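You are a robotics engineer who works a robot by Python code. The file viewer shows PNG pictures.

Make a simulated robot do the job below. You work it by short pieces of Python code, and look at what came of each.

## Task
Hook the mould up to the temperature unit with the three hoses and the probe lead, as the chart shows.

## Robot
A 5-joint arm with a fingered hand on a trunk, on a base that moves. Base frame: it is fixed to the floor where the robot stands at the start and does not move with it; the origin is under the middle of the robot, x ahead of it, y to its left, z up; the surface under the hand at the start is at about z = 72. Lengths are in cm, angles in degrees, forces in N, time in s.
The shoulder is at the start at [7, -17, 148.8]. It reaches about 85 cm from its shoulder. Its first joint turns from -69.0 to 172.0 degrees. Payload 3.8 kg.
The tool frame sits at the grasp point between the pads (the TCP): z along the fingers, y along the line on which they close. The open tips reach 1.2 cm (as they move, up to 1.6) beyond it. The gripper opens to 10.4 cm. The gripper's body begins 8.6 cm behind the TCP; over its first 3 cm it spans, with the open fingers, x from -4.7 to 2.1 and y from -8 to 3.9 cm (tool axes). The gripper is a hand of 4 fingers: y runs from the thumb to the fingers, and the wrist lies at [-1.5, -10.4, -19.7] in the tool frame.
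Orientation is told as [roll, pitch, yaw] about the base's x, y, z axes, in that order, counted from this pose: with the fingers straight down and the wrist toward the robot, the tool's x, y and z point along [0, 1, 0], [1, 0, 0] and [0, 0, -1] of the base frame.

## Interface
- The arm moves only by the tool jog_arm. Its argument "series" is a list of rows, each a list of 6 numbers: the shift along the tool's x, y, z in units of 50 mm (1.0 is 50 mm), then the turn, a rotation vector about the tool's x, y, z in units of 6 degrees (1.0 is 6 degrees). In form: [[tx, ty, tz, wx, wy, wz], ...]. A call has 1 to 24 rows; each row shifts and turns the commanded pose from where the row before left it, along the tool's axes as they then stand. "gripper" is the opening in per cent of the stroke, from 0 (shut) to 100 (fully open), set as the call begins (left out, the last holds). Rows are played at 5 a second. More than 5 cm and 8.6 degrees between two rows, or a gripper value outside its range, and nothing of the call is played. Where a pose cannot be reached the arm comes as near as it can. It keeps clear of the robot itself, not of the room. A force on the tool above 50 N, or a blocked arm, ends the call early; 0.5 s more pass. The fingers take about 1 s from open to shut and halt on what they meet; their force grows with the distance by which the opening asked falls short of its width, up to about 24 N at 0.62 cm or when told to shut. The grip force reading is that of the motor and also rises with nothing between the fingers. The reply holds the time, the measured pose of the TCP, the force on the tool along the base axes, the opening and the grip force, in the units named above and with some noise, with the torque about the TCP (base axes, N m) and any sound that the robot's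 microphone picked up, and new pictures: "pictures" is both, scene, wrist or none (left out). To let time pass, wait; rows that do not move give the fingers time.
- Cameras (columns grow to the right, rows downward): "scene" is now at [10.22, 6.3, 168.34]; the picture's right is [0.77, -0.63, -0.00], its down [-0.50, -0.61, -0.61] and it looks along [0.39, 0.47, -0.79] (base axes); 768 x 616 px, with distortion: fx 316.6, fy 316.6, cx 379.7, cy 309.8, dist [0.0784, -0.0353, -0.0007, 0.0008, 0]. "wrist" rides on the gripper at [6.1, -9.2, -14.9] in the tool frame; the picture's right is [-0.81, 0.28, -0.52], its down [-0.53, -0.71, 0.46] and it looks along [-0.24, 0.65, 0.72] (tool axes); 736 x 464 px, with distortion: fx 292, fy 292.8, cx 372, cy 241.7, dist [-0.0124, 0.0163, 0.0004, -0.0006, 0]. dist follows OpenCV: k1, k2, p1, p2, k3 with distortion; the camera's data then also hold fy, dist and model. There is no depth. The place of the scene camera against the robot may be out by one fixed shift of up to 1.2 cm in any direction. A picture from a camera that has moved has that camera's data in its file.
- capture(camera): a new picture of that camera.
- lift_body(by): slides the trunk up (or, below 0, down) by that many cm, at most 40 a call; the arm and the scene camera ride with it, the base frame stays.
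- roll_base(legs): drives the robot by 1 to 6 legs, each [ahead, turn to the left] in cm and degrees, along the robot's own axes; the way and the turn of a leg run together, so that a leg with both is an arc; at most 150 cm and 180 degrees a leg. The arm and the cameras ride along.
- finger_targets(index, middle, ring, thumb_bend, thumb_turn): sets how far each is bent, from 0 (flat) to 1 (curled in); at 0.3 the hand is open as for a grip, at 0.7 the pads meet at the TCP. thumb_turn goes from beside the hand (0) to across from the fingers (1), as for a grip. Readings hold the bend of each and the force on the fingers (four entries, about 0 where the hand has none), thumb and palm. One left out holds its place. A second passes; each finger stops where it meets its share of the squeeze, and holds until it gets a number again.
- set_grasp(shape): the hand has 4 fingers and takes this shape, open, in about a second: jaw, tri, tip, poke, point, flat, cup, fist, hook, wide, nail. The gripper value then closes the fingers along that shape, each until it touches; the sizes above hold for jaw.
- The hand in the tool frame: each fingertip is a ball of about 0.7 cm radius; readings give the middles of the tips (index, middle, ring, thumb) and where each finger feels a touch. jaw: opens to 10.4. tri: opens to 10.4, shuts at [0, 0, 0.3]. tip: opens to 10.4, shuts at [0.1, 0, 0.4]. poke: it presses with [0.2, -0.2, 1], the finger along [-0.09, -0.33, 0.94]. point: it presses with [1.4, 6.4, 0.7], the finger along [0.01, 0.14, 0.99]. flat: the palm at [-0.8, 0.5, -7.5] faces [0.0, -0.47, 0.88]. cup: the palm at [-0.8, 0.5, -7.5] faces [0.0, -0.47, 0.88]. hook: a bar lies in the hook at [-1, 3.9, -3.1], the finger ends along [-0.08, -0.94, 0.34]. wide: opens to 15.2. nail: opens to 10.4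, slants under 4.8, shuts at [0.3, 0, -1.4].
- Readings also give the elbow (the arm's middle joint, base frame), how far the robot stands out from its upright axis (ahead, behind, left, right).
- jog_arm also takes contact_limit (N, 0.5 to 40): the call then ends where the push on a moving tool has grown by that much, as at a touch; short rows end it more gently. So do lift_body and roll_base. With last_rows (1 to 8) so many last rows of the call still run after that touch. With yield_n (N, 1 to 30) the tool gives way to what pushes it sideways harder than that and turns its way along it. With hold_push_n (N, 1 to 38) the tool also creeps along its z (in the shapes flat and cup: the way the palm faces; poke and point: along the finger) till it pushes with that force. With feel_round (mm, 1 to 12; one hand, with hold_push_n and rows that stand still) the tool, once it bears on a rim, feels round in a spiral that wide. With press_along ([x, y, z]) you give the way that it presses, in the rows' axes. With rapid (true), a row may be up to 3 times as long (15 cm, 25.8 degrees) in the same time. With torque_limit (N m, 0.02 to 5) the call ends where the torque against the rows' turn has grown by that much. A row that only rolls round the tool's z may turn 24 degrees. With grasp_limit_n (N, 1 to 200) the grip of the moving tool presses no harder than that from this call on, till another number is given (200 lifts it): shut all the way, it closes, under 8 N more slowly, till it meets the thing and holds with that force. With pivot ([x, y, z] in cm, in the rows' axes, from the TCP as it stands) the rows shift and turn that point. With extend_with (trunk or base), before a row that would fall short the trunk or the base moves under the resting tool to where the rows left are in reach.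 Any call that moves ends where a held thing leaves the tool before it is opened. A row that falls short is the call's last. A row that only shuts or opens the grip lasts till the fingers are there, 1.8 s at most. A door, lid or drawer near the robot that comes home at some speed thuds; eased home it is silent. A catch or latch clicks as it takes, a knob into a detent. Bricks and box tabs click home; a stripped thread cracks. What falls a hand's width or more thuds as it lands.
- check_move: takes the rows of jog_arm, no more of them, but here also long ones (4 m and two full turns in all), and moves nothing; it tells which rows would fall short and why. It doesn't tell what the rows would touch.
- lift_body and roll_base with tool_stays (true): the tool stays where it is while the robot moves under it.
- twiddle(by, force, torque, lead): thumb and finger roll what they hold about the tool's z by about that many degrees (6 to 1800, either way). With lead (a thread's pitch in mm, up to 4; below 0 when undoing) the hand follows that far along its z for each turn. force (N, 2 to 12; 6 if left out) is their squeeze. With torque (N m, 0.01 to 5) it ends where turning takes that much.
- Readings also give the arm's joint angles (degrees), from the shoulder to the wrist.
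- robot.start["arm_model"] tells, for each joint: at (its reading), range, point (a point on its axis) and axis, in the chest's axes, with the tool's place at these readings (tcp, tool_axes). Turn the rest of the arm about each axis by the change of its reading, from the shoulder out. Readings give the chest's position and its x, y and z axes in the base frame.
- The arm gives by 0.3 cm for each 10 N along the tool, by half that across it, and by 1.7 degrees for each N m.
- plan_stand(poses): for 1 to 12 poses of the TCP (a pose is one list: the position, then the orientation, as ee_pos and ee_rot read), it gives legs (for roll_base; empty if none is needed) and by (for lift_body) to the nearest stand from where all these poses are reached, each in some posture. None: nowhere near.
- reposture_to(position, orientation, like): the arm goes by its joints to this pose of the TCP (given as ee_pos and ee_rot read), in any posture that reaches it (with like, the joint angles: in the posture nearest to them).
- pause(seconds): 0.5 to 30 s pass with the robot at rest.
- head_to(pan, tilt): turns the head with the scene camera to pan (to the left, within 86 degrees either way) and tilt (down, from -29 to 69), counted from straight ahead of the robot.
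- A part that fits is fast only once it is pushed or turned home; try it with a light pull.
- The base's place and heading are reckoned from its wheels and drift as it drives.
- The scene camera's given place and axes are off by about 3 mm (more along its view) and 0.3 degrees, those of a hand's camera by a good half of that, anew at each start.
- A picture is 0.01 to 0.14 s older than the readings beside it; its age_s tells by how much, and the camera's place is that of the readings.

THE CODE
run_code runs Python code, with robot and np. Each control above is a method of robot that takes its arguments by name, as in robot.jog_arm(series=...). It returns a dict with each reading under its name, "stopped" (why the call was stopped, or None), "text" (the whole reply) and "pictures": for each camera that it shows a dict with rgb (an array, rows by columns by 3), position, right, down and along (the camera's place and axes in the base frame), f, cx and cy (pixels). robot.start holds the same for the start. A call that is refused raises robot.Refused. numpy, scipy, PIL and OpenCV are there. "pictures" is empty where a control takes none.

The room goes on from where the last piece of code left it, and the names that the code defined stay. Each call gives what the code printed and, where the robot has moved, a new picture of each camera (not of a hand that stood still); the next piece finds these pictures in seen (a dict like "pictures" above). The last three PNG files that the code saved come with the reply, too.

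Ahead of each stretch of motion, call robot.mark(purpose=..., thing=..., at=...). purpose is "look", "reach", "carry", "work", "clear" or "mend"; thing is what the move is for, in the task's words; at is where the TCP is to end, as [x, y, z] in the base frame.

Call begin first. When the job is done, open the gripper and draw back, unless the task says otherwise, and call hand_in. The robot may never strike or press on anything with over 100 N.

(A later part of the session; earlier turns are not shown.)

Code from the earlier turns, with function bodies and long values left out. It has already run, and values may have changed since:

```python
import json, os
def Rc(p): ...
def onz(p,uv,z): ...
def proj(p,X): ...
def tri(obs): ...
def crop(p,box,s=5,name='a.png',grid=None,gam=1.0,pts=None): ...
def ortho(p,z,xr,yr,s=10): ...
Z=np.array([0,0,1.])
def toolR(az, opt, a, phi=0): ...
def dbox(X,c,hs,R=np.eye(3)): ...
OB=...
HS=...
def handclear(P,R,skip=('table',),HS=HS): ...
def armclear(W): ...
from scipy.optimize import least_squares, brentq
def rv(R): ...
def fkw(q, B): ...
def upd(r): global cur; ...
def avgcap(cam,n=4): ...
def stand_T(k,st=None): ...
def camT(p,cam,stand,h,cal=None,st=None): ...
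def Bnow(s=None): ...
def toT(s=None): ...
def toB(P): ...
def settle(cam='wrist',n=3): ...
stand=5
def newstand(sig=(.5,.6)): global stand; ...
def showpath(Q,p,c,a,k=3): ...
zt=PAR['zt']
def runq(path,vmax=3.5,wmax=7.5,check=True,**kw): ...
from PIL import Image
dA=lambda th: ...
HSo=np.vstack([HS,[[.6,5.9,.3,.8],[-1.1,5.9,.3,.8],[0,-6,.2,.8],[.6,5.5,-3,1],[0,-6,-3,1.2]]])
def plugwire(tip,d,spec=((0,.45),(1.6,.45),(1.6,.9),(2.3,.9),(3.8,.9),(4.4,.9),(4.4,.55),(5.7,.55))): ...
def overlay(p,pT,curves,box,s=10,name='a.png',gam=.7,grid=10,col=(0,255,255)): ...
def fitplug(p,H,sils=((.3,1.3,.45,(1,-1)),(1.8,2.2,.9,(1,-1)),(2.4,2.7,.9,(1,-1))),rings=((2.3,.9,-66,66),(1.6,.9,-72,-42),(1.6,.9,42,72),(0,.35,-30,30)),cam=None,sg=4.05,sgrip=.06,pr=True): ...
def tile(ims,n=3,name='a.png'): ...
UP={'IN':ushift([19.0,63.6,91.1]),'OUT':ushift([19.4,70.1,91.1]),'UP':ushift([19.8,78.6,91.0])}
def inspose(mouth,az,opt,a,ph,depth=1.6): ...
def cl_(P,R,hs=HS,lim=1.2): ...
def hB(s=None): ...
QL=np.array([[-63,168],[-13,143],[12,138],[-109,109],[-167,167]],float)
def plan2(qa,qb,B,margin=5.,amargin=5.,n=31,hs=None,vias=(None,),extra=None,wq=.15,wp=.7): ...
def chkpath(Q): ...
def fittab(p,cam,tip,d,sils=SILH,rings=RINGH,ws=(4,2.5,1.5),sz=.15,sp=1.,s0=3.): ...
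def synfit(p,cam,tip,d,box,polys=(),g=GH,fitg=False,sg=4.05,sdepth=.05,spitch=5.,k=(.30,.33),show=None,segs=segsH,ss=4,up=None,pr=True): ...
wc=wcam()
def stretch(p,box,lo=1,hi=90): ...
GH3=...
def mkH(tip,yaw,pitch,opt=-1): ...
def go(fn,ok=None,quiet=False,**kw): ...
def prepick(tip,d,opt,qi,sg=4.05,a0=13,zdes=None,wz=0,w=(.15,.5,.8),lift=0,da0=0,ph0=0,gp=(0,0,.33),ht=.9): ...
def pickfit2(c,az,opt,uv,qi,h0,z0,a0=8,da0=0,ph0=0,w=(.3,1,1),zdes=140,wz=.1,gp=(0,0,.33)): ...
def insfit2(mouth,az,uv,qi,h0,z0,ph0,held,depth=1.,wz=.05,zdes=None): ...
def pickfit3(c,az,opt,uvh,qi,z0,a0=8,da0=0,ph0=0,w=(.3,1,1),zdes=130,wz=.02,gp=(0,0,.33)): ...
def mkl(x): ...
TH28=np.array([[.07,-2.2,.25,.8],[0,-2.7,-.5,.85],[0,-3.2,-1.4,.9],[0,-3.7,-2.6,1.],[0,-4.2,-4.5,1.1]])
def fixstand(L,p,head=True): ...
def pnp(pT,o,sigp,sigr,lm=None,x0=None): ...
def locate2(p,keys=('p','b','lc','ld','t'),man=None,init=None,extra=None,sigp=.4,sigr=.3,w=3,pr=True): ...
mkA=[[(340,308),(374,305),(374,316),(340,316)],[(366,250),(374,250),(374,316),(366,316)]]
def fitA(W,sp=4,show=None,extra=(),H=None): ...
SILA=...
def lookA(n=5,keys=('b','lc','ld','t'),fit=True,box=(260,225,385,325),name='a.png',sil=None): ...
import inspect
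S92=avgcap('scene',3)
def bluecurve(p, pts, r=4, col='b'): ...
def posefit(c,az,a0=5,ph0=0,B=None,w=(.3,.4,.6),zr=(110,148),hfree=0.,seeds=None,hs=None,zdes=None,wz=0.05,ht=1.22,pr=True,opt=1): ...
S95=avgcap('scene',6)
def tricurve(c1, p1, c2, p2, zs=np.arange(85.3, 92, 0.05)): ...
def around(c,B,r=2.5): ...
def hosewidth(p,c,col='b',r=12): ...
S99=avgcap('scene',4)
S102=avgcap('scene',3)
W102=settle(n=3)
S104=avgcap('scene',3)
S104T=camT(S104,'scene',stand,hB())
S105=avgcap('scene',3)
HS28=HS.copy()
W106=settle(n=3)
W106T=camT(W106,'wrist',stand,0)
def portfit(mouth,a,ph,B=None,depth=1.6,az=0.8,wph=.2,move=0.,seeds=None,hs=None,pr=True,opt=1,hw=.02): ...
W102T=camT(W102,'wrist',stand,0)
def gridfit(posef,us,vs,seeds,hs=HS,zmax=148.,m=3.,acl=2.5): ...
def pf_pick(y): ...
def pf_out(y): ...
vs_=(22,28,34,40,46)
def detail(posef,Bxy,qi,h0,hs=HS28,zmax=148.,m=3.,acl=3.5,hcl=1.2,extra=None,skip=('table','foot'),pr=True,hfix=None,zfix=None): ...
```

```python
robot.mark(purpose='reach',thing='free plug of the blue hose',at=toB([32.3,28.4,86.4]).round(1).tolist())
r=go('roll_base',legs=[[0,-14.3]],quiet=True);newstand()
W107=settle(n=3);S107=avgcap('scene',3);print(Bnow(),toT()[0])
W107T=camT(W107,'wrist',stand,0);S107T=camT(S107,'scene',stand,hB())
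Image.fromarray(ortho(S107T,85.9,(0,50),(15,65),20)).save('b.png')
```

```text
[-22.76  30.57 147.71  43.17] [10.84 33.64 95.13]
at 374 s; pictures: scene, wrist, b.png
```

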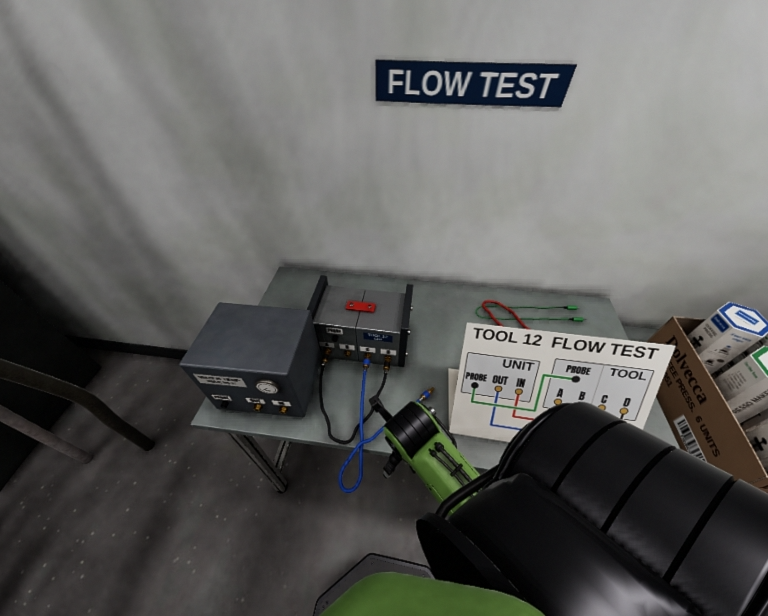

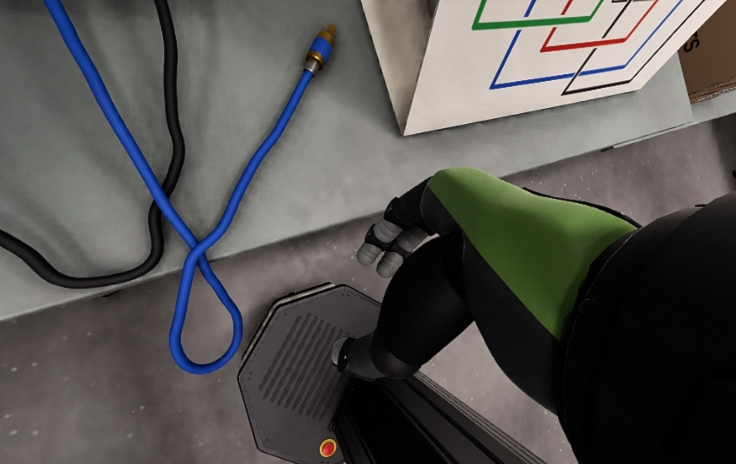

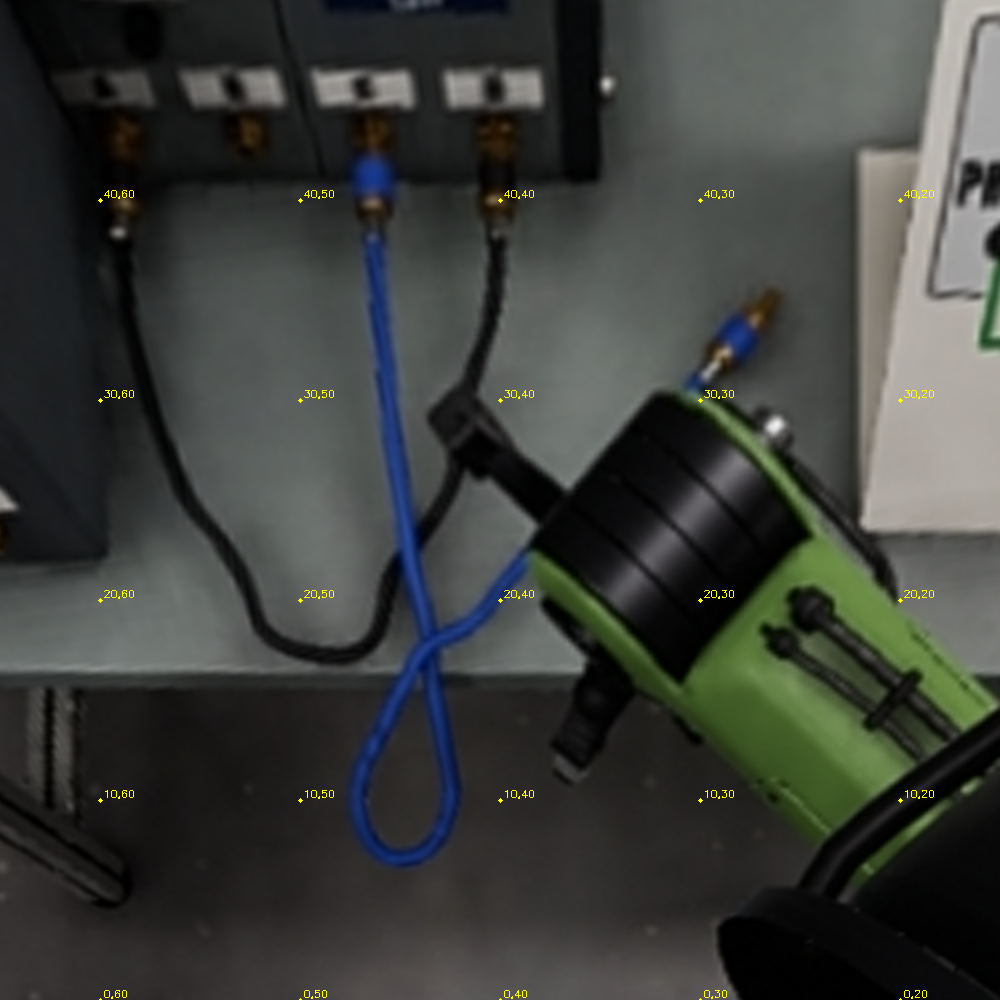

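```python
tile([crop(W107,(285,5,365,95),9,None,10,.7),crop(W106,(405,25,485,115),9,None,10,.7),crop(S107,(410,380,446,412),20,None,10,.7)],3,'a.png')
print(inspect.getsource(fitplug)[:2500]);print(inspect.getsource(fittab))
```

```text
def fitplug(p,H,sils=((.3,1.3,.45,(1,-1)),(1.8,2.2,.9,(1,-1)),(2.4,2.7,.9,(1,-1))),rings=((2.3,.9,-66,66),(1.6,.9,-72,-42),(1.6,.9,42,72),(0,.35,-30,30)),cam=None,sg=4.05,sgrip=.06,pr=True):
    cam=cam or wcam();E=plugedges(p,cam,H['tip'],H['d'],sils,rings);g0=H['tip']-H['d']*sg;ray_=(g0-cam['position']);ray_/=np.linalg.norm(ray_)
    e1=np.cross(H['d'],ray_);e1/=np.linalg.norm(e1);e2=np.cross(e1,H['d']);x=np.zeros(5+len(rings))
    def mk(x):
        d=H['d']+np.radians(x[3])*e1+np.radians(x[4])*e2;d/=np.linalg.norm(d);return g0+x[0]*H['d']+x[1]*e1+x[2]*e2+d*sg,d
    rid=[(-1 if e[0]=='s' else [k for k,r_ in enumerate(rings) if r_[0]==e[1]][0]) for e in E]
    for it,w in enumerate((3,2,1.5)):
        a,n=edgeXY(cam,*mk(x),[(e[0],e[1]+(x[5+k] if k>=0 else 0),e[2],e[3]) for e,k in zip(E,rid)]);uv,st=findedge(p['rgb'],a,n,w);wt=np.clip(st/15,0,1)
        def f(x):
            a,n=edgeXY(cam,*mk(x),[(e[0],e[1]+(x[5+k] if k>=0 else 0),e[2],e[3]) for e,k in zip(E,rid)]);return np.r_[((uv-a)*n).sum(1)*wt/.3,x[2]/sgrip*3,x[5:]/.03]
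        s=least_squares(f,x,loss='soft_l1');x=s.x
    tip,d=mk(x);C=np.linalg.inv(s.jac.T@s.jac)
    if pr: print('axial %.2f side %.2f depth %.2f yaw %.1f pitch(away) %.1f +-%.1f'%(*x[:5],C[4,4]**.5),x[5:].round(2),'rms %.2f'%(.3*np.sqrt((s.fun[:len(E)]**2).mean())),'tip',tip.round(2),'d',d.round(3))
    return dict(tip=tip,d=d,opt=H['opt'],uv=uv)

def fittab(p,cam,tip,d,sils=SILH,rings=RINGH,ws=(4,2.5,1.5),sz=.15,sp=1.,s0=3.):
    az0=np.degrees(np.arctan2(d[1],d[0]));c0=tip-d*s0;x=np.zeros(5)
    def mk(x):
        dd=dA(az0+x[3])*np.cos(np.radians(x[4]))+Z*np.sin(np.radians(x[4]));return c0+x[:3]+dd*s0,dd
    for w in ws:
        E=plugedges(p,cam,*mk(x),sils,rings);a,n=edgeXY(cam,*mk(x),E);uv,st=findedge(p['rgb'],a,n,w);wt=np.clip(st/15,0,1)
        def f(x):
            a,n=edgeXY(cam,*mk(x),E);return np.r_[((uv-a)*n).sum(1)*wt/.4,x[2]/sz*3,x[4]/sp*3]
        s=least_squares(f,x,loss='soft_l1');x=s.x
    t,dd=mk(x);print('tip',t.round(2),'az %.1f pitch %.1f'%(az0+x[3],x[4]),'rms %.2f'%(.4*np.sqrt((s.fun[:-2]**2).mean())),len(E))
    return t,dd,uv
at 374 s; pictures: none, as the robot has not moved
```

View /tmp/a.png

```text
The path /tmp/a.png does not exist. Please provide a valid path.
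```

```python
print(os.getcwd())
ims=[]
def plugtab(W,WT,tip0,az0,pitch0=-3,box=None,spitch=4,show=None,polys=()):
    d0=dA(az0)*np.cos(np.radians(pitch0))+Z*np.sin(np.radians(pitch0))
    if box is None:
        uv=proj(WT,np.array([tip0,tip0-6.3*d0]));m=1.5*292/np.linalg.norm(tip0-WT['position']);lo=(uv.min(0)-m).astype(int);hi=(uv.max(0)+m).astype(int);box=(max(lo[0],0),max(lo[1],0),hi[0],hi[1])
    t,d,_=synfit(W,WT,np.array(tip0,float),d0,box,polys,g=GH3,up=Z,sdepth=.02,spitch=spitch,sg=2.0,show=show)
    print('   az %.1f pitch %.1f grip'%(np.degrees(np.arctan2(d[1],d[0])),np.degrees(np.arcsin(d[2]))),(t-4.12*d).round(2));return t,d
ta,da_=plugtab(W106,W106T,np.array([35.4,25.8,85.93]),-41,show=ims)
tb_,db_=plugtab(W107,W107T,np.array([35.4,25.8,85.93]),-41,show=ims)
tile(ims,3,'a.png')
```

```text
/workdir/runs/start0
x [-0.37 -0.04  0.    0.72  3.24] +- [0.02 0.01 0.01 0.2  0.34] g  cost 679 tip [35.13 26.05 86.06] d [ 0.75 -0.67  0.  ]
   az -41.7 pitch 0.2 grip [32.05 28.8  86.05]
x [-0.58  0.07  0.    0.73  3.24] +- [0.01 0.01 0.01 0.16 0.32] g  cost 602 tip [34.91 26.11 86.07] d [ 0.75 -0.67  0.  ]
   az -41.7 pitch 0.2 grip [31.83 28.85 86.06]
at 374 s; pictures: a.png
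```

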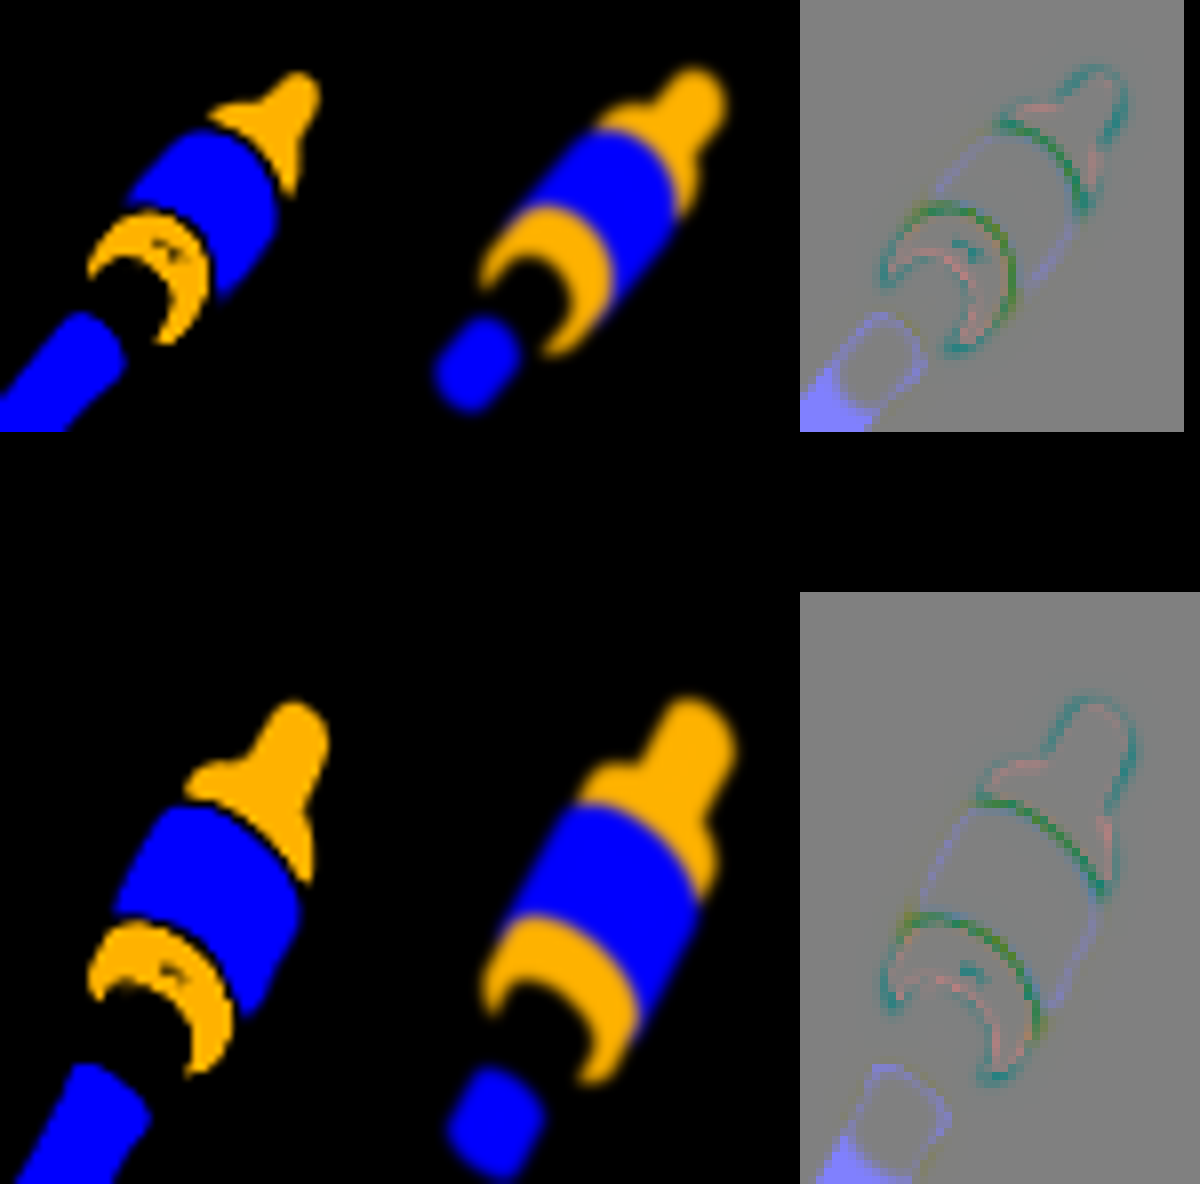

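```python
tipb=(ta+tb_)/2;db=dA(-41.7)
qh,drop,xx=prepick(tipb,db,1,np.array([21,18,54,-106,164.]),sg=4.12,a0=9,zdes=144.5,wz=1.5,w=(.5,1.,1.),ph0=1.5,gp=(0,-.12,.33),ht=.9)
Bl=Bnow();Bl[2]-=drop;p_,R_,W_,_=fkw(qh,Bl);print(p_,cl_(p_,R_,HS28,3),armclear(W_[None]),W_.round(1))
Q,p,c,a=plan2(cur.q,qh,Bnow(),margin=3.5,amargin=4.5,hs=HS28);showpath(Q,p,c,a);print(chkpath(Q))
```

```text
q [  22.3   17.7   51.6 -107.7  166.6] trunk 144.47 (drop 3.24) da -0.3 a 8.9 phi 1.6 arm cl 1.7 err 0.001
[31.83 28.77 86.31] {'mould': (2.3, [6.1, -9.2, -14.9]), 'plateR': (0.4, [6.1, -9.2, -14.9]), 'table': (-0.1, [-0.9, 2.2, 0.4])} [1.65] [[-10.8  28.  144.5]
 [ -6.1  23.  144.5]
 [ 11.9  25.7 115.7]
 [ 35.1  39.1 105.9]
 [ 33.5  36.3 101.4]]
    [ -23.   10.  122. -100.   96.] [10.9 33.6 95.1] hand 8.7 arm 23.9
    [ -19.   12.  118. -103.  104.] [13.4 33.3 94.2] hand 7.2 arm 22.0
    [ -15.   13.  113. -105.  111.] [15.9 32.9 93.4] hand 6.3 arm 20.1
    [ -11.   14.  107. -106.  118.] [18.3 32.7 92.5] hand 5.6 arm 18.4
    [  -6.   14.  100. -108.  125.] [20.7 32.4 91.7] hand 4.9 arm 16.8
    [  -2.   15.   94. -108.  133.] [23.1 32.1 91.1] hand 4.4 arm 15.5
    [   2.   16.   87. -109.  141.] [25.5 31.5 90.7] hand 4.0 arm 13.2
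    [   7.   17.   80. -109.  149.] [27.7 30.7 90.4] hand 3.4 arm 10.5
    [  11.   17.   72. -109.  156.] [29.7 29.9 90.1] hand 2.9 arm 7.9
    [  17.   18.   62. -108.  162.] [31.1 29.2 89.7] hand 1.7 arm 5.4
    [  22.   18.   52. -108.  167.] [31.8 28.8 89.6] hand 1.1 arm 3.3
every row is in reach
at 374 s; pictures: scene, wrist
```

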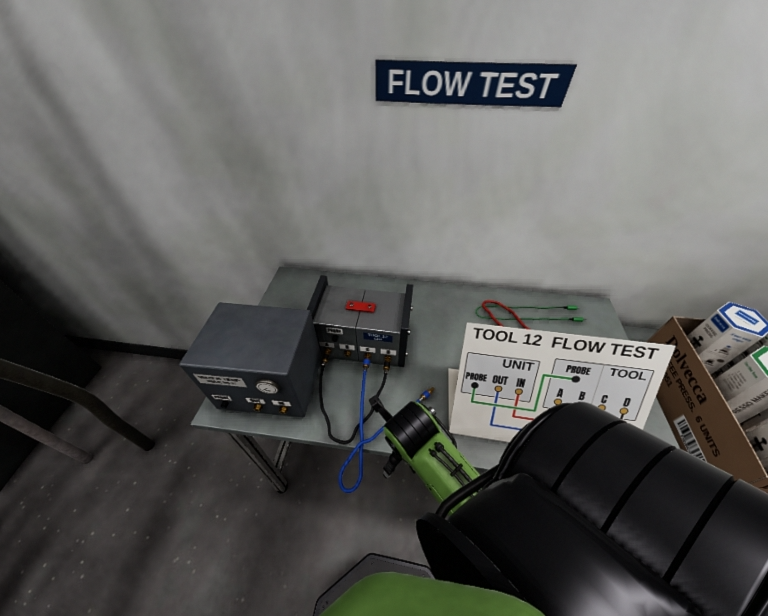

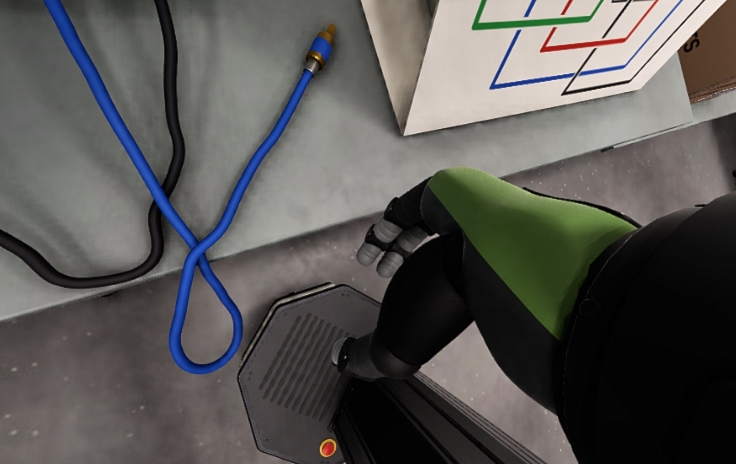

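```python
def camsbox(c0=0.,h=(1.1,1.1,1.0)):
    Rk=Rc(wc);o=wc['position']-Rk[:,2]*(c0+h[2]);E=[]
    for a_ in range(3):
        b_,c_=[k for k in range(3) if k!=a_]
        for s1 in(-1,1):
            for s2 in(-1,1):
                m_=o+Rk[:,b_]*s1*h[b_]+Rk[:,c_]*s2*h[c_];E.append(np.array([m_-Rk[:,a_]*h[a_],m_+Rk[:,a_]*h[a_]]))
    return E
def scene_in_tool(S):
    st=S['st'];q=camT(S,'scene',stand,hB(st));Rs,t=stand_T(stand);P=Rs@st.P+t;R=Rs@st.R
    Rk=R.T@Rc(q);q.update(position=R.T@(q['position']-P),right=Rk[:,0],down=Rk[:,1],along=Rk[:,2]);return q
ims=[]
for S in (S92,S95,S99,S102,S105,S107):
    q=scene_in_tool(S);uv=proj(q,wc['position']).ravel();box=(int(uv[0]-18),int(uv[1]-18),int(uv[0]+18),int(uv[1]+18))
    ims.append(overlay(S,q,camsbox(),box,13,None,.55,None))
tile(ims,3,'a.png')
```

```text
at 374 s; pictures: a.png
```

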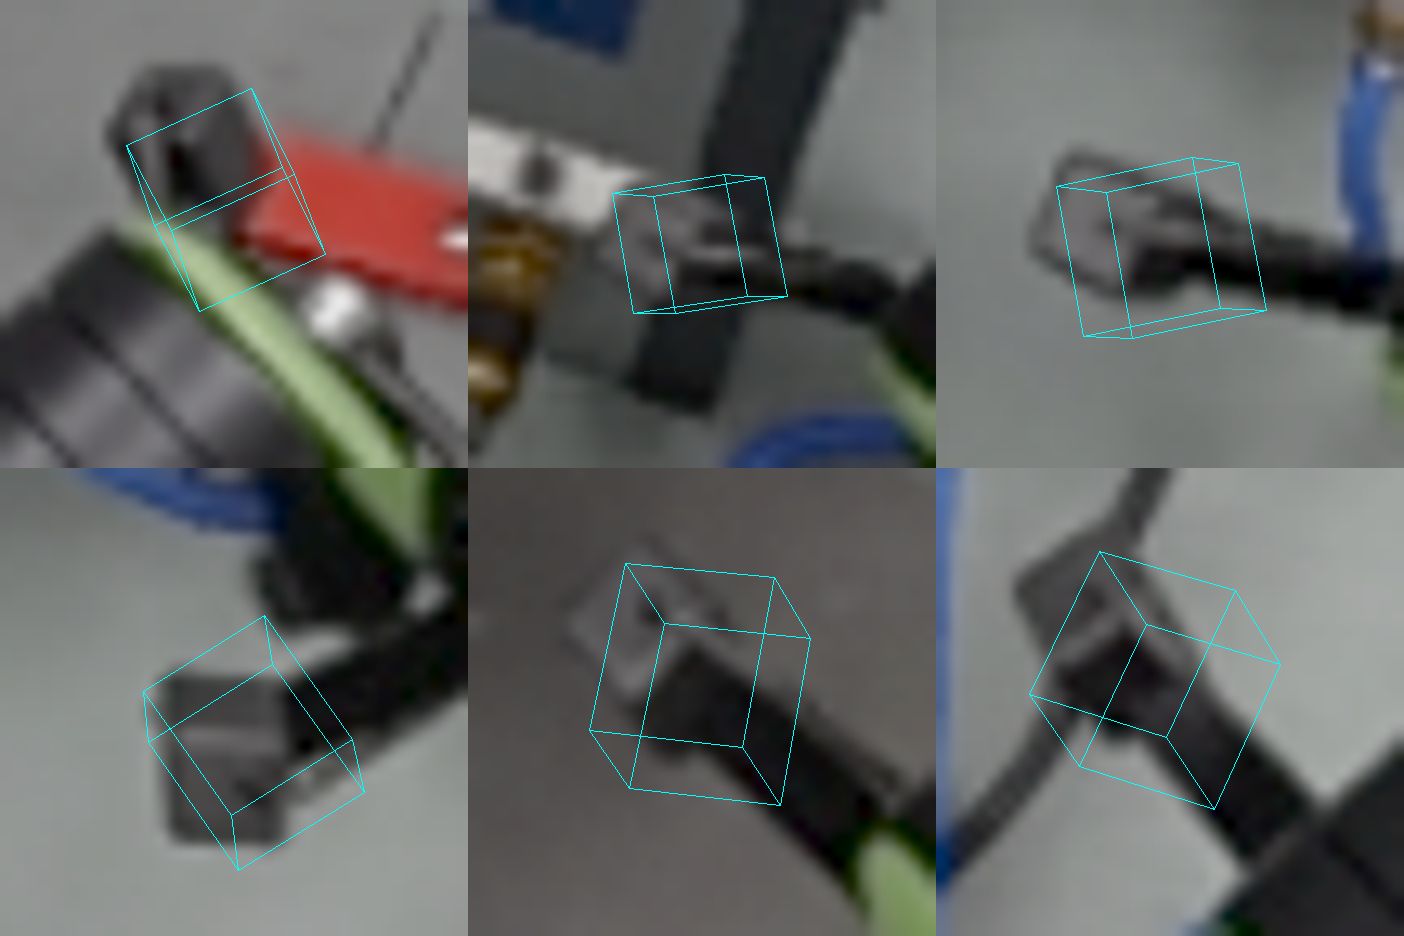

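```python
obs=[]
for S,xy in zip((S92,S95,S99,S102,S105,S107),((183,140),(200,245),(164,222),(228,292),(182,162),(159,147))):
    q=scene_in_tool(S);uv=proj(q,wc['position']).ravel();obs.append((q,(int(uv[0]-18)+xy[0]/13-.5,int(uv[1]-18)+xy[1]/13-.5)))
hc_,er=tri(obs);print(hc_,er,wc['position'],Rc(wc).T@(hc_-wc['position']))
for ph0 in (1.5,4,6):
    qh,drop,xx=prepick(tipb,db,1,np.array([21,18,54,-106,164.]),sg=4.12,a0=9,zdes=144.5,wz=1.5,w=(.5,1.,1.),ph0=ph0,gp=(0,-.12,.33),ht=.9)
    Bl=Bnow();Bl[2]-=drop;p_,R_,W_,_=fkw(qh,Bl);X=p_+R_@hc_;print('housing',X.round(2),'to plate %.2f'%dbox(X[None],*OB['plateR'])[0],'bracket',[round(dbox((X+(W_[4]+.3*(W_[3]-W_[4])-X)*t)[None],*OB['plateR'])[0],2) for t in (.15,.3,.5)])
```

```text
[  6.81 -10.4  -16.59] [array([ 1.4, -0.8]), array([-1. , -0.4]), array([0.7, 1.5]), array([0.2, 1.4]), array([0.5, 0.3]), array([1.1, 0.2])] [  5.92  -8.97 -15.08] [-0.35 -0.14 -2.23]
q [  22.3   17.7   51.6 -107.7  166.6] trunk 144.47 (drop 3.24) da -0.3 a 8.9 phi 1.6 arm cl 1.7 err 0.001
housing [ 41.56  33.3  104.06] to plate 1.71 bracket [1.2, 1.69, 3.14]
q [  19.9   17.8   55.6 -107.   166.5] trunk 144.62 (drop 3.09) da 1.1 a 9.6 phi 3.6 arm cl 2.4 err 0.006
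housing [ 40.87  33.2  104.43] to plate 1.94 bracket [1.78, 2.44, 3.85]
q [  18.2   17.9   58.4 -106.3  166.6] trunk 144.74 (drop 2.97) da 2.1 a 10.2 phi 5.2 arm cl 3.1 err 0.012
housing [ 40.32  33.08 104.71] to plate 2.25 bracket [2.35, 3.05, 4.42]
at 374 s; pictures: none, as the robot has not moved
```

```python
def fixcam(H):
    H=H.copy();H[51]=[6.15,-9.4,-15.4,1.1];return np.vstack([H,[[6.7,-10.2,-16.4,1.45]]])
HS=fixcam(HS);HS28=fixcam(HS28);HSo=fixcam(HSo)
qh,drop,xx=prepick(tipb,db,1,np.array([21,18,54,-106,164.]),sg=4.12,a0=9,zdes=144.5,wz=1.5,w=(.5,1.,1.),ph0=2,gp=(0,-.12,.33),ht=.9)
Q,p,c,a=plan2(cur.q,qh,Bnow(),margin=3.5,amargin=4.5,hs=HS28);print(c.round(1))
r=runq(Q,gripper=28)
W108=settle(n=4);W108T=camT(W108,'wrist',stand,0);print(toT()[0])
```

```text
q [  21.8   17.8   52.5 -107.6  166.6] trunk 144.50 (drop 3.21) da 0.0 a 9.0 phi 2.0 arm cl 1.8 err 0.000
[8.7 8.2 7.7 7.3 7.  6.7 6.4 6.2 5.9 5.6 5.4 5.1 4.9 4.7 4.6 4.4 4.3 4.2 4.1 4.  4.  3.9 3.8 3.6 3.5 3.4 3.2 3.  2.6 2.3 2.1]
rows 13
stopped None; time_s 377.3; ee_pos [24.5, 34.39, 89.57]; ee_rot [9.1, 1.9, -119.0]; force [0.5, -0.4, -0.3]; torque [-0.01, 0.01, 0.01]
finger_gap 3.11; gripper_force 0.1; finger forces [0.0, 0.1, 0.0, 0.1, 0.1, 0.0]
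fingertips [[0.93, 2.19, 0.44], [-0.9, 2.2, 0.34], [-2.52, -0.72, -5.43], [-0.03, -2.31, 0.33]]
joint angles [21.9, 17.8, 0.0, 52.5, 0.0, -107.8, 166.6]; chest position [-29.12, 24.07, 147.71]; 
  >> joints allow a turn about the tool's z of: [0.0, 0.0]
q err [ 0.11  0.05  0.03 -0.19  0.01]
[32.05 28.91 89.75]
at 377 s; pictures: scene, wrist
```

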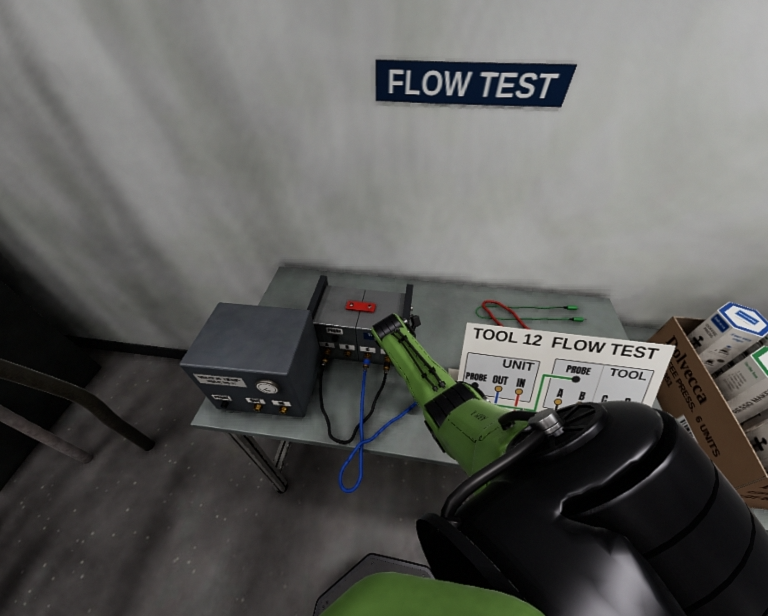

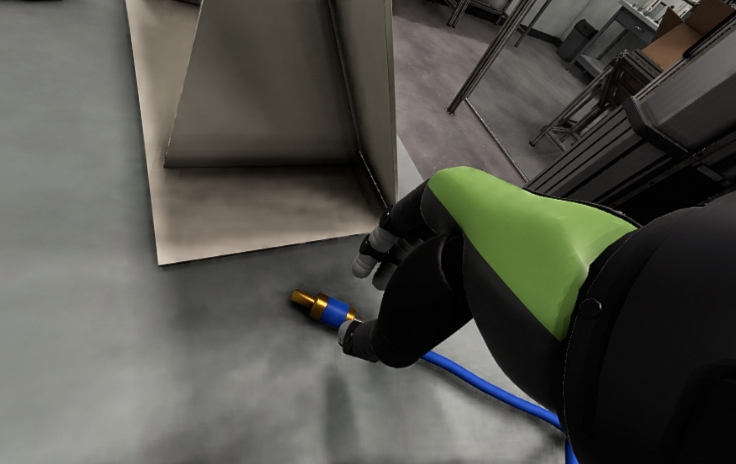

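```python
print(TH28)
ims=[]
thm=[[(336,326),(346,318),(372,314),(385,300),(400,300),(400,360),(336,360)]]
t108,d108=plugtab(W108,W108T,tipb+np.array([0,0,-.02]),-41.7,pitch0=0,box=(283,280,364,336),spitch=.05,show=ims,polys=thm)
ims.append(overlay(W108,W108T,plugwire(t108,d108),(283,280,364,336),8,None,.7,10))
tile(ims,2,'a.png')
P,R=toT();print('plug in tool',(R.T@(t108-4.12*d108-P)).round(2))
print('foot corner',onz(W108T,np.array([159,265.]),85.7))
```

```text
[[ 0.07 -2.2   0.25  0.8 ]
 [ 0.   -2.7  -0.5   0.85]
 [ 0.   -3.2  -1.4   0.9 ]
 [ 0.   -3.7  -2.6   1.  ]
 [ 0.   -4.2  -4.5   1.1 ]]
x [ 0.03 -0.19  0.01 -0.83  0.  ] +- [0.   0.01 0.01 0.2  0.02] g  cost 636 tip [35.19 26.22 86.06] d [ 0.76 -0.65  0.  ]
   az -40.9 pitch 0.0 grip [32.07 28.92 86.06]
plug in tool [-0.56  0.1   3.65]
foot corner [42.59 22.07 85.7 ]
at 377 s; pictures: a.png
```

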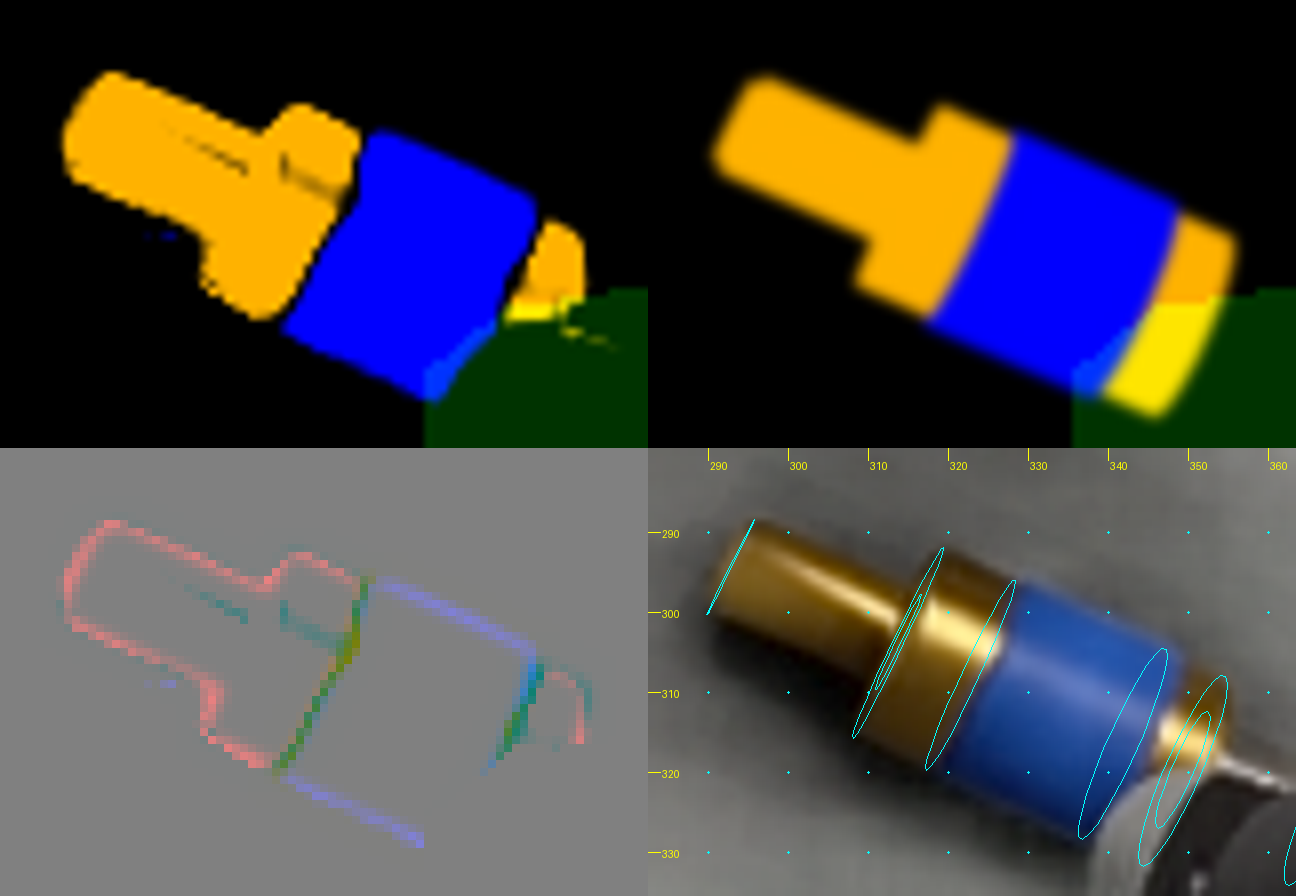

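```python
r=go('lift_body',by=-3.55,contact_limit=3,ok='force')
W109=settle(n=4);W109T=camT(W109,'wrist',stand,0);P,R=toT();print(P)
ims=[];t109,d109=plugtab(W109,W109T,t108,-40.9,pitch0=0,box=(280,250,385,325),spitch=.05,show=ims,polys=[[(336,326),(346,316),(372,312),(380,295),(400,295),(400,360),(336,360)]])
print('plug in tool',(R.T@(t109-4.12*d109-P)).round(2),(R.T@d109).round(3))
overlay(W109,W109T,plugwire(t109,d109),(270,230,400,345),8,'a.png',.7,10)
```

```text
[lift_body] stopped the force on the tool changed by as much as was asked; the commanded pose is now the measured one; time_s 380.1; ee_pos [24.44, 34.2, 86.45]; ee_rot [9.0, 1.9, -118.9]; force [0.5, -0.6, 2.8]; torque [-0.05, 0.05, 0.06]
finger_gap 3.07; gripper_force 0.1; finger forces [0.1, 2.3, 0.0, 0.1, 0.1, 0.0]
fingertips [[0.93, 2.19, 0.44], [-0.9, 2.13, 0.47], [-2.52, -0.72, -5.43], [-0.03, -2.31, 0.33]]
joint angles [22.1, 17.8, 0.0, 51.9, 0.0, -107.4, 166.5]; chest position [-29.15, 24.01, 144.7]; 
  >> touch: [-, [-1.28, 2.06, 1.21], -, -]
  >> stopped: the force on the tool changed by as much as was asked; the commanded pose is now the measured one
[32.05 28.66 86.48]
x [ 0.09  0.12  0.02 -0.98  0.  ] +- [0.   0.   0.01 0.16 0.02] g  cost 1224 tip [35.2  26.09 86.08] d [ 0.77 -0.64  0.  ]
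   az -39.9 pitch 0.0 grip [32.04 28.74 86.08]
plug in tool [-0.12 -0.03  0.38] [ 0.99 -0.03  0.15]
at 380 s; pictures: scene, wrist, a.png
```

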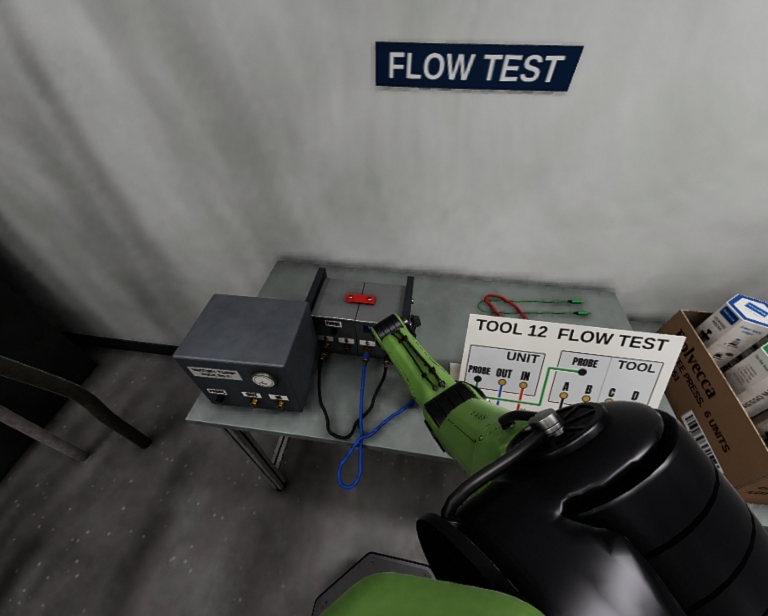

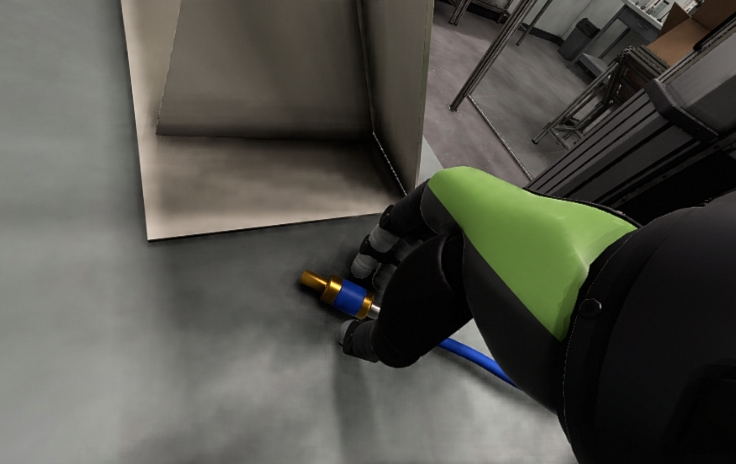

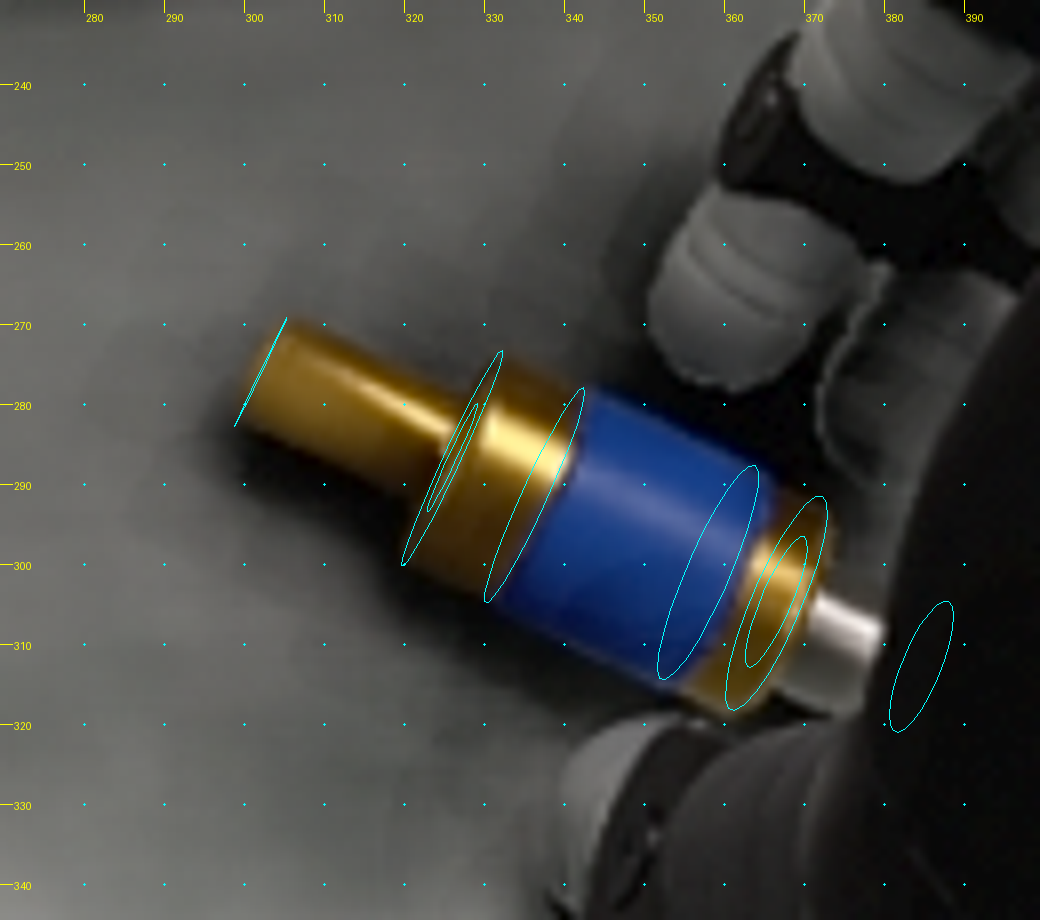

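```python
r=go('jog_arm',series=[[0]*6]*10,gripper=0,grasp_limit_n=8)
W110=settle(n=5);P,R=toT()
H0=dict(tip=R.T@(t109-P),d=R.T@d109,opt=1);print(H0)
ims=[];H1=fitA(W110,sp=.5,show=ims,H=H0);H2=fitplug(W110,H1,**SILA)
ims.append(overlay(W110,wc,plugwire(H2['tip'],H2['d']),(280,240,390,335),6,None,.7,10));tile(ims,2,'a.png')
print('grip point',(H2['tip']-4.12*H2['d']).round(2))
```

```text
[jog_arm] stopped None; time_s 382.9; ee_pos [24.65, 34.4, 86.31]; ee_rot [8.8, 2.1, -118.9]; force [-1.0, 0.3, 1.3]; torque [0.0, 0.0, -0.01]
finger_gap 1.26; gripper_force 7.8; finger forces [4.4, 3.2, 0.1, 0.0, 7.4, 0.0]
fingertips [[0.87, 1.19, 0.45], [-0.89, 1.01, 0.28], [-2.42, -0.55, -6.51], [-0.07, -1.65, 0.3]]
joint angles [22.0, 17.7, 0.0, 51.9, 0.0, -107.2, 166.5]; chest position [-29.15, 24.0, 144.68]; 
  >> mean force: [0.03, -0.17, 0.97]
  >> touch: [[0.9, 0.66, 0.38], [-0.89, 0.53, 0.3], -, [-0.05, -1.08, 0.38]]
  >> joints allow a turn about the tool's z of: [0.0, 0.0]
{'tip': array([ 3.98, -0.15,  0.97]), 'd': array([ 0.99, -0.03,  0.15]), 'opt': 1}
x [ 0.02  0.04 -0.09  2.75 -0.59] +- [0.   0.01 0.02 0.2  0.16] g  cost 762 tip [ 4.   -0.42  0.97] d [ 0.98 -0.08  0.17]
   yaw -4.5 pitch 9.7
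axial -0.09 side 0.11 depth 0.01 yaw -2.1 pitch(away) 5.9 +-1.7 [ 0.03  0.   -0.1   0.  ] rms 0.67 tip [ 3.85 -0.17  1.31] d [0.97 0.   0.24]
grip point [-0.15 -0.18  0.33]
at 383 s; pictures: scene, wrist, a.png
```

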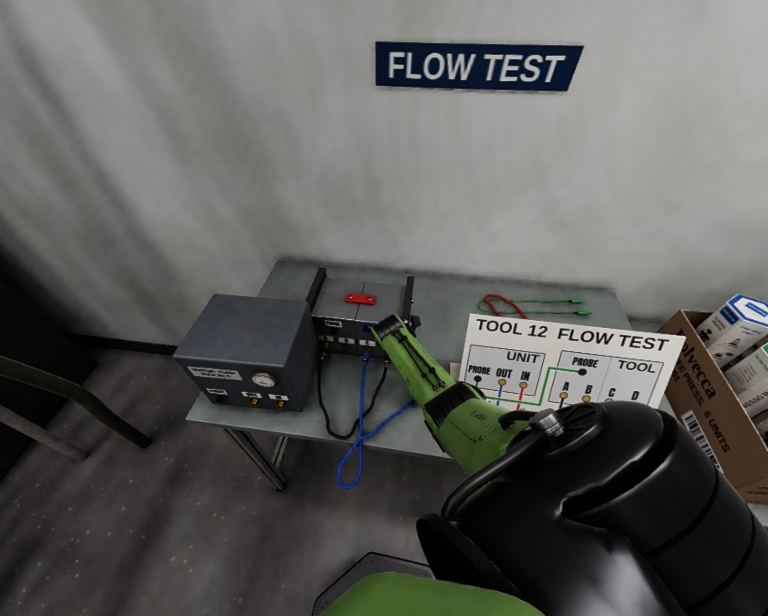

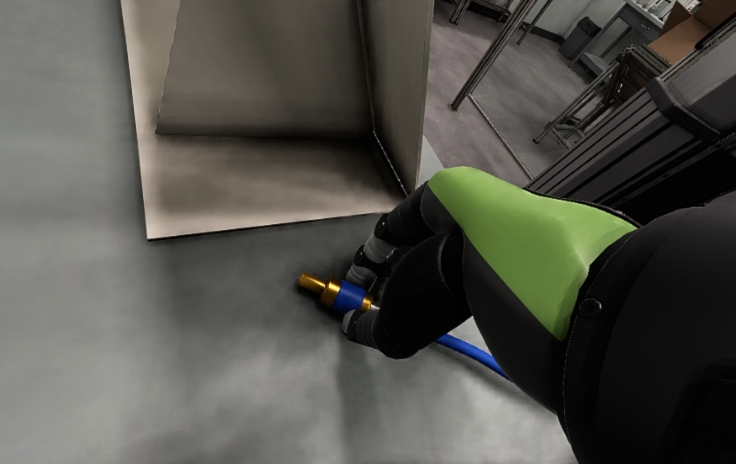

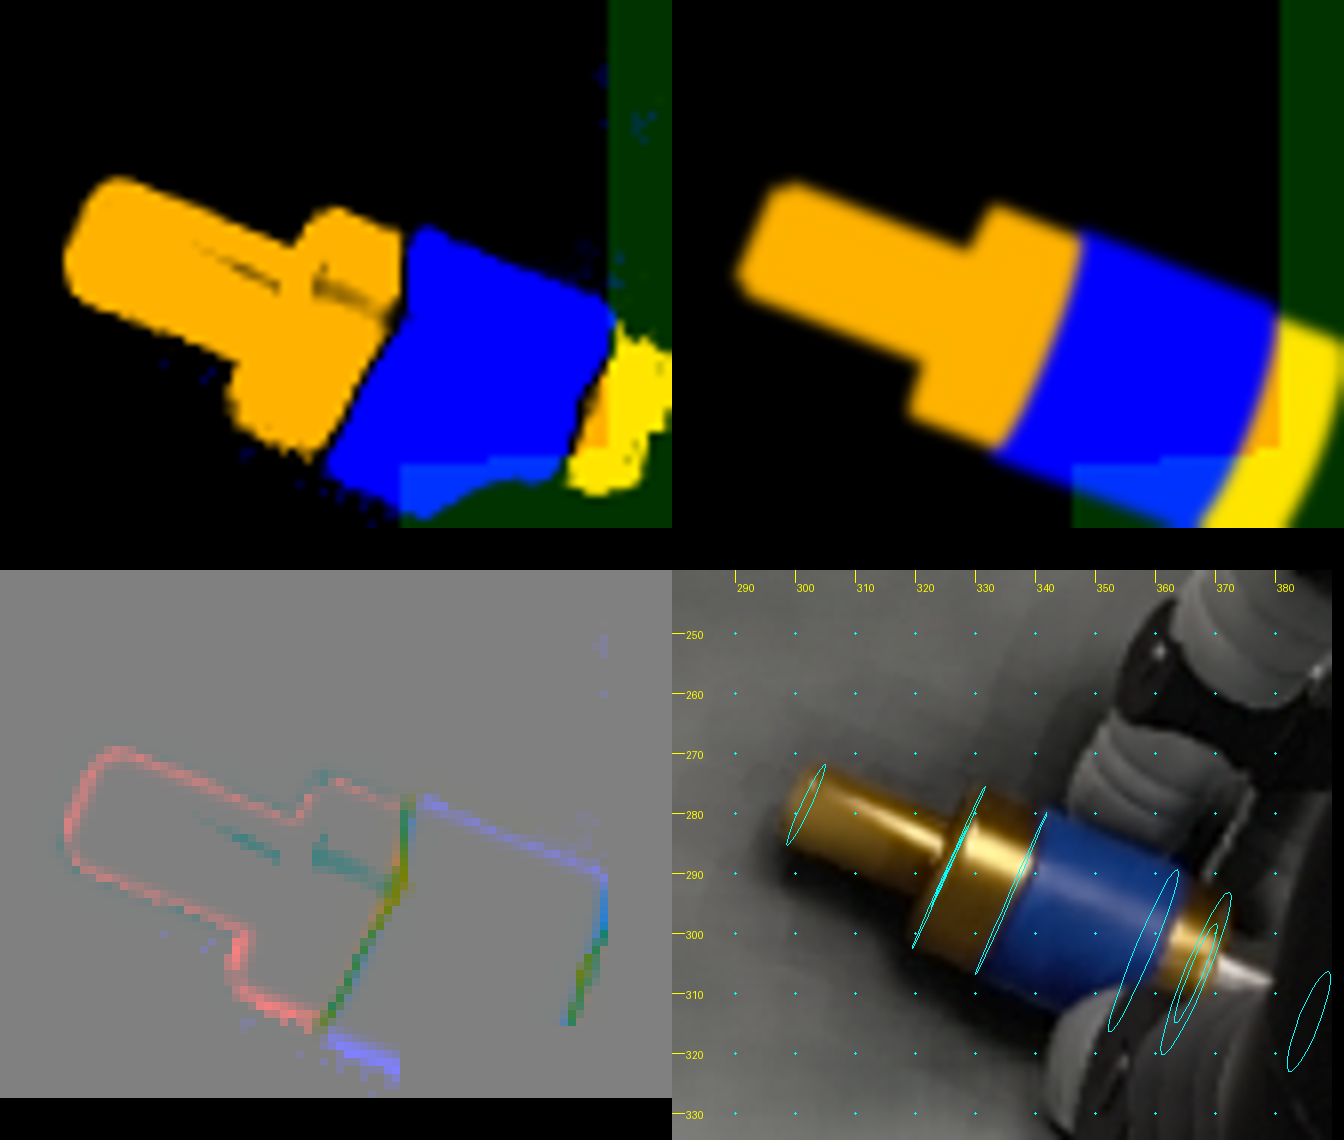

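```python
W110T=camT(W110,'wrist',stand,0);P,R=toT()
t110,d110=plugtab(W110,W110T,t109,-39.5,pitch0=0,box=(290,250,374,316),spitch=.05,polys=mkA)
HELD=dict(tip=R.T@(t110-P),d=R.T@d110,opt=1);print(HELD,(HELD['tip']-4.12*HELD['d']).round(2))
def standfit(mouth,az,depths=(-5,0,1.6),ph=28,B0=None,held=None,wB=.05,qi=(24,15,76,-100,155),zmax=148,m=6,h0=72,wph=.15):
    held=held or HELD;B0=Bnow() if B0 is None else B0;d=dA(az);n=len(depths)
    def f(x):
        e=[wB*(x[:2]-B0[:2]),[5*max(0,x[2]-zmax)]]
        for k,dp in enumerate(depths):
            q=x[4+5*k:9+5*k];p,R,W,_=fkw(q,x[:4]);z=R[:,2]-d*(R[:,2]@d);phi=np.degrees(np.arctan2(z@np.cross(Z,d),-z[2]))
            e+=[20*(p+R@held['tip']-mouth-d*dp),400*(R@held['d']-d),[wph*(phi-ph)*(1 if dp>-1 else .3)],.5*np.clip(QL[:,0]+m-q,0,None),.5*np.clip(q-QL[:,1]+m,0,None),[max(0,4-armclear(W[None])[0])]]
        return np.concatenate(e)
    s=least_squares(f,np.r_[-29,26,140,h0,np.tile(qi,n)]);x=s.x;print('B',x[:4].round(1),'cost %.2f'%s.cost)
    for k,dp in enumerate(depths):
        q=x[4+5*k:9+5*k];p,R,W,_=fkw(q,x[:4]);z=R[:,2]-d*(R[:,2]@d);print('   ',dp,q.round(0),'phi %.0f'%np.degrees(np.arctan2(z@np.cross(Z,d),-z[2])),'arm %.1f'%armclear(W[None])[0],{k:v[0] for k,v in cl_(p,R,HS,2.5).items()})
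    return x
for wB in (.05,.2): xs=standfit(UP['OUT'],.8,wB=wB)
```

```text
x [ 0.04 -0.17  0.01 -2.86  0.  ] +- [0.   0.01 0.01 0.2  0.02] g  cost 724 tip [35.4  26.28 86.09] d [ 0.8 -0.6  0. ]
   az -36.6 pitch 0.0 grip [32.09 28.74 86.09]
{'tip': array([ 4.  , -0.43,  0.97]), 'd': array([ 0.98, -0.09,  0.16]), 'opt': 1} [-0.05 -0.06  0.32]
B [-31.8  33.4 141.8  63.8] cost 0.17
    -5 [  16.    5.   86. -102.  161.] phi 35 arm 9.8 {}
    0 [  24.    9.   73. -103.  158.] phi 29 arm 5.3 {'unit': 1.0}
    1.6 [  27.   10.   69. -102.  157.] phi 27 arm 4.0 {'unit': 0.9, 'gauge': 1.4}
B [-29.   33.9 142.1  63.6] cost 1.41
    -5 [  11.    3.   93. -100.  162.] phi 39 arm 9.6 {}
    0 [  19.    7.   81. -103.  160.] phi 31 arm 5.3 {'unit': 0.9}
    1.6 [  22.    8.   77. -103.  159.] phi 30 arm 4.0 {'unit': 0.9, 'gauge': 1.4}
at 383 s; pictures: none, as the robot has not moved
```

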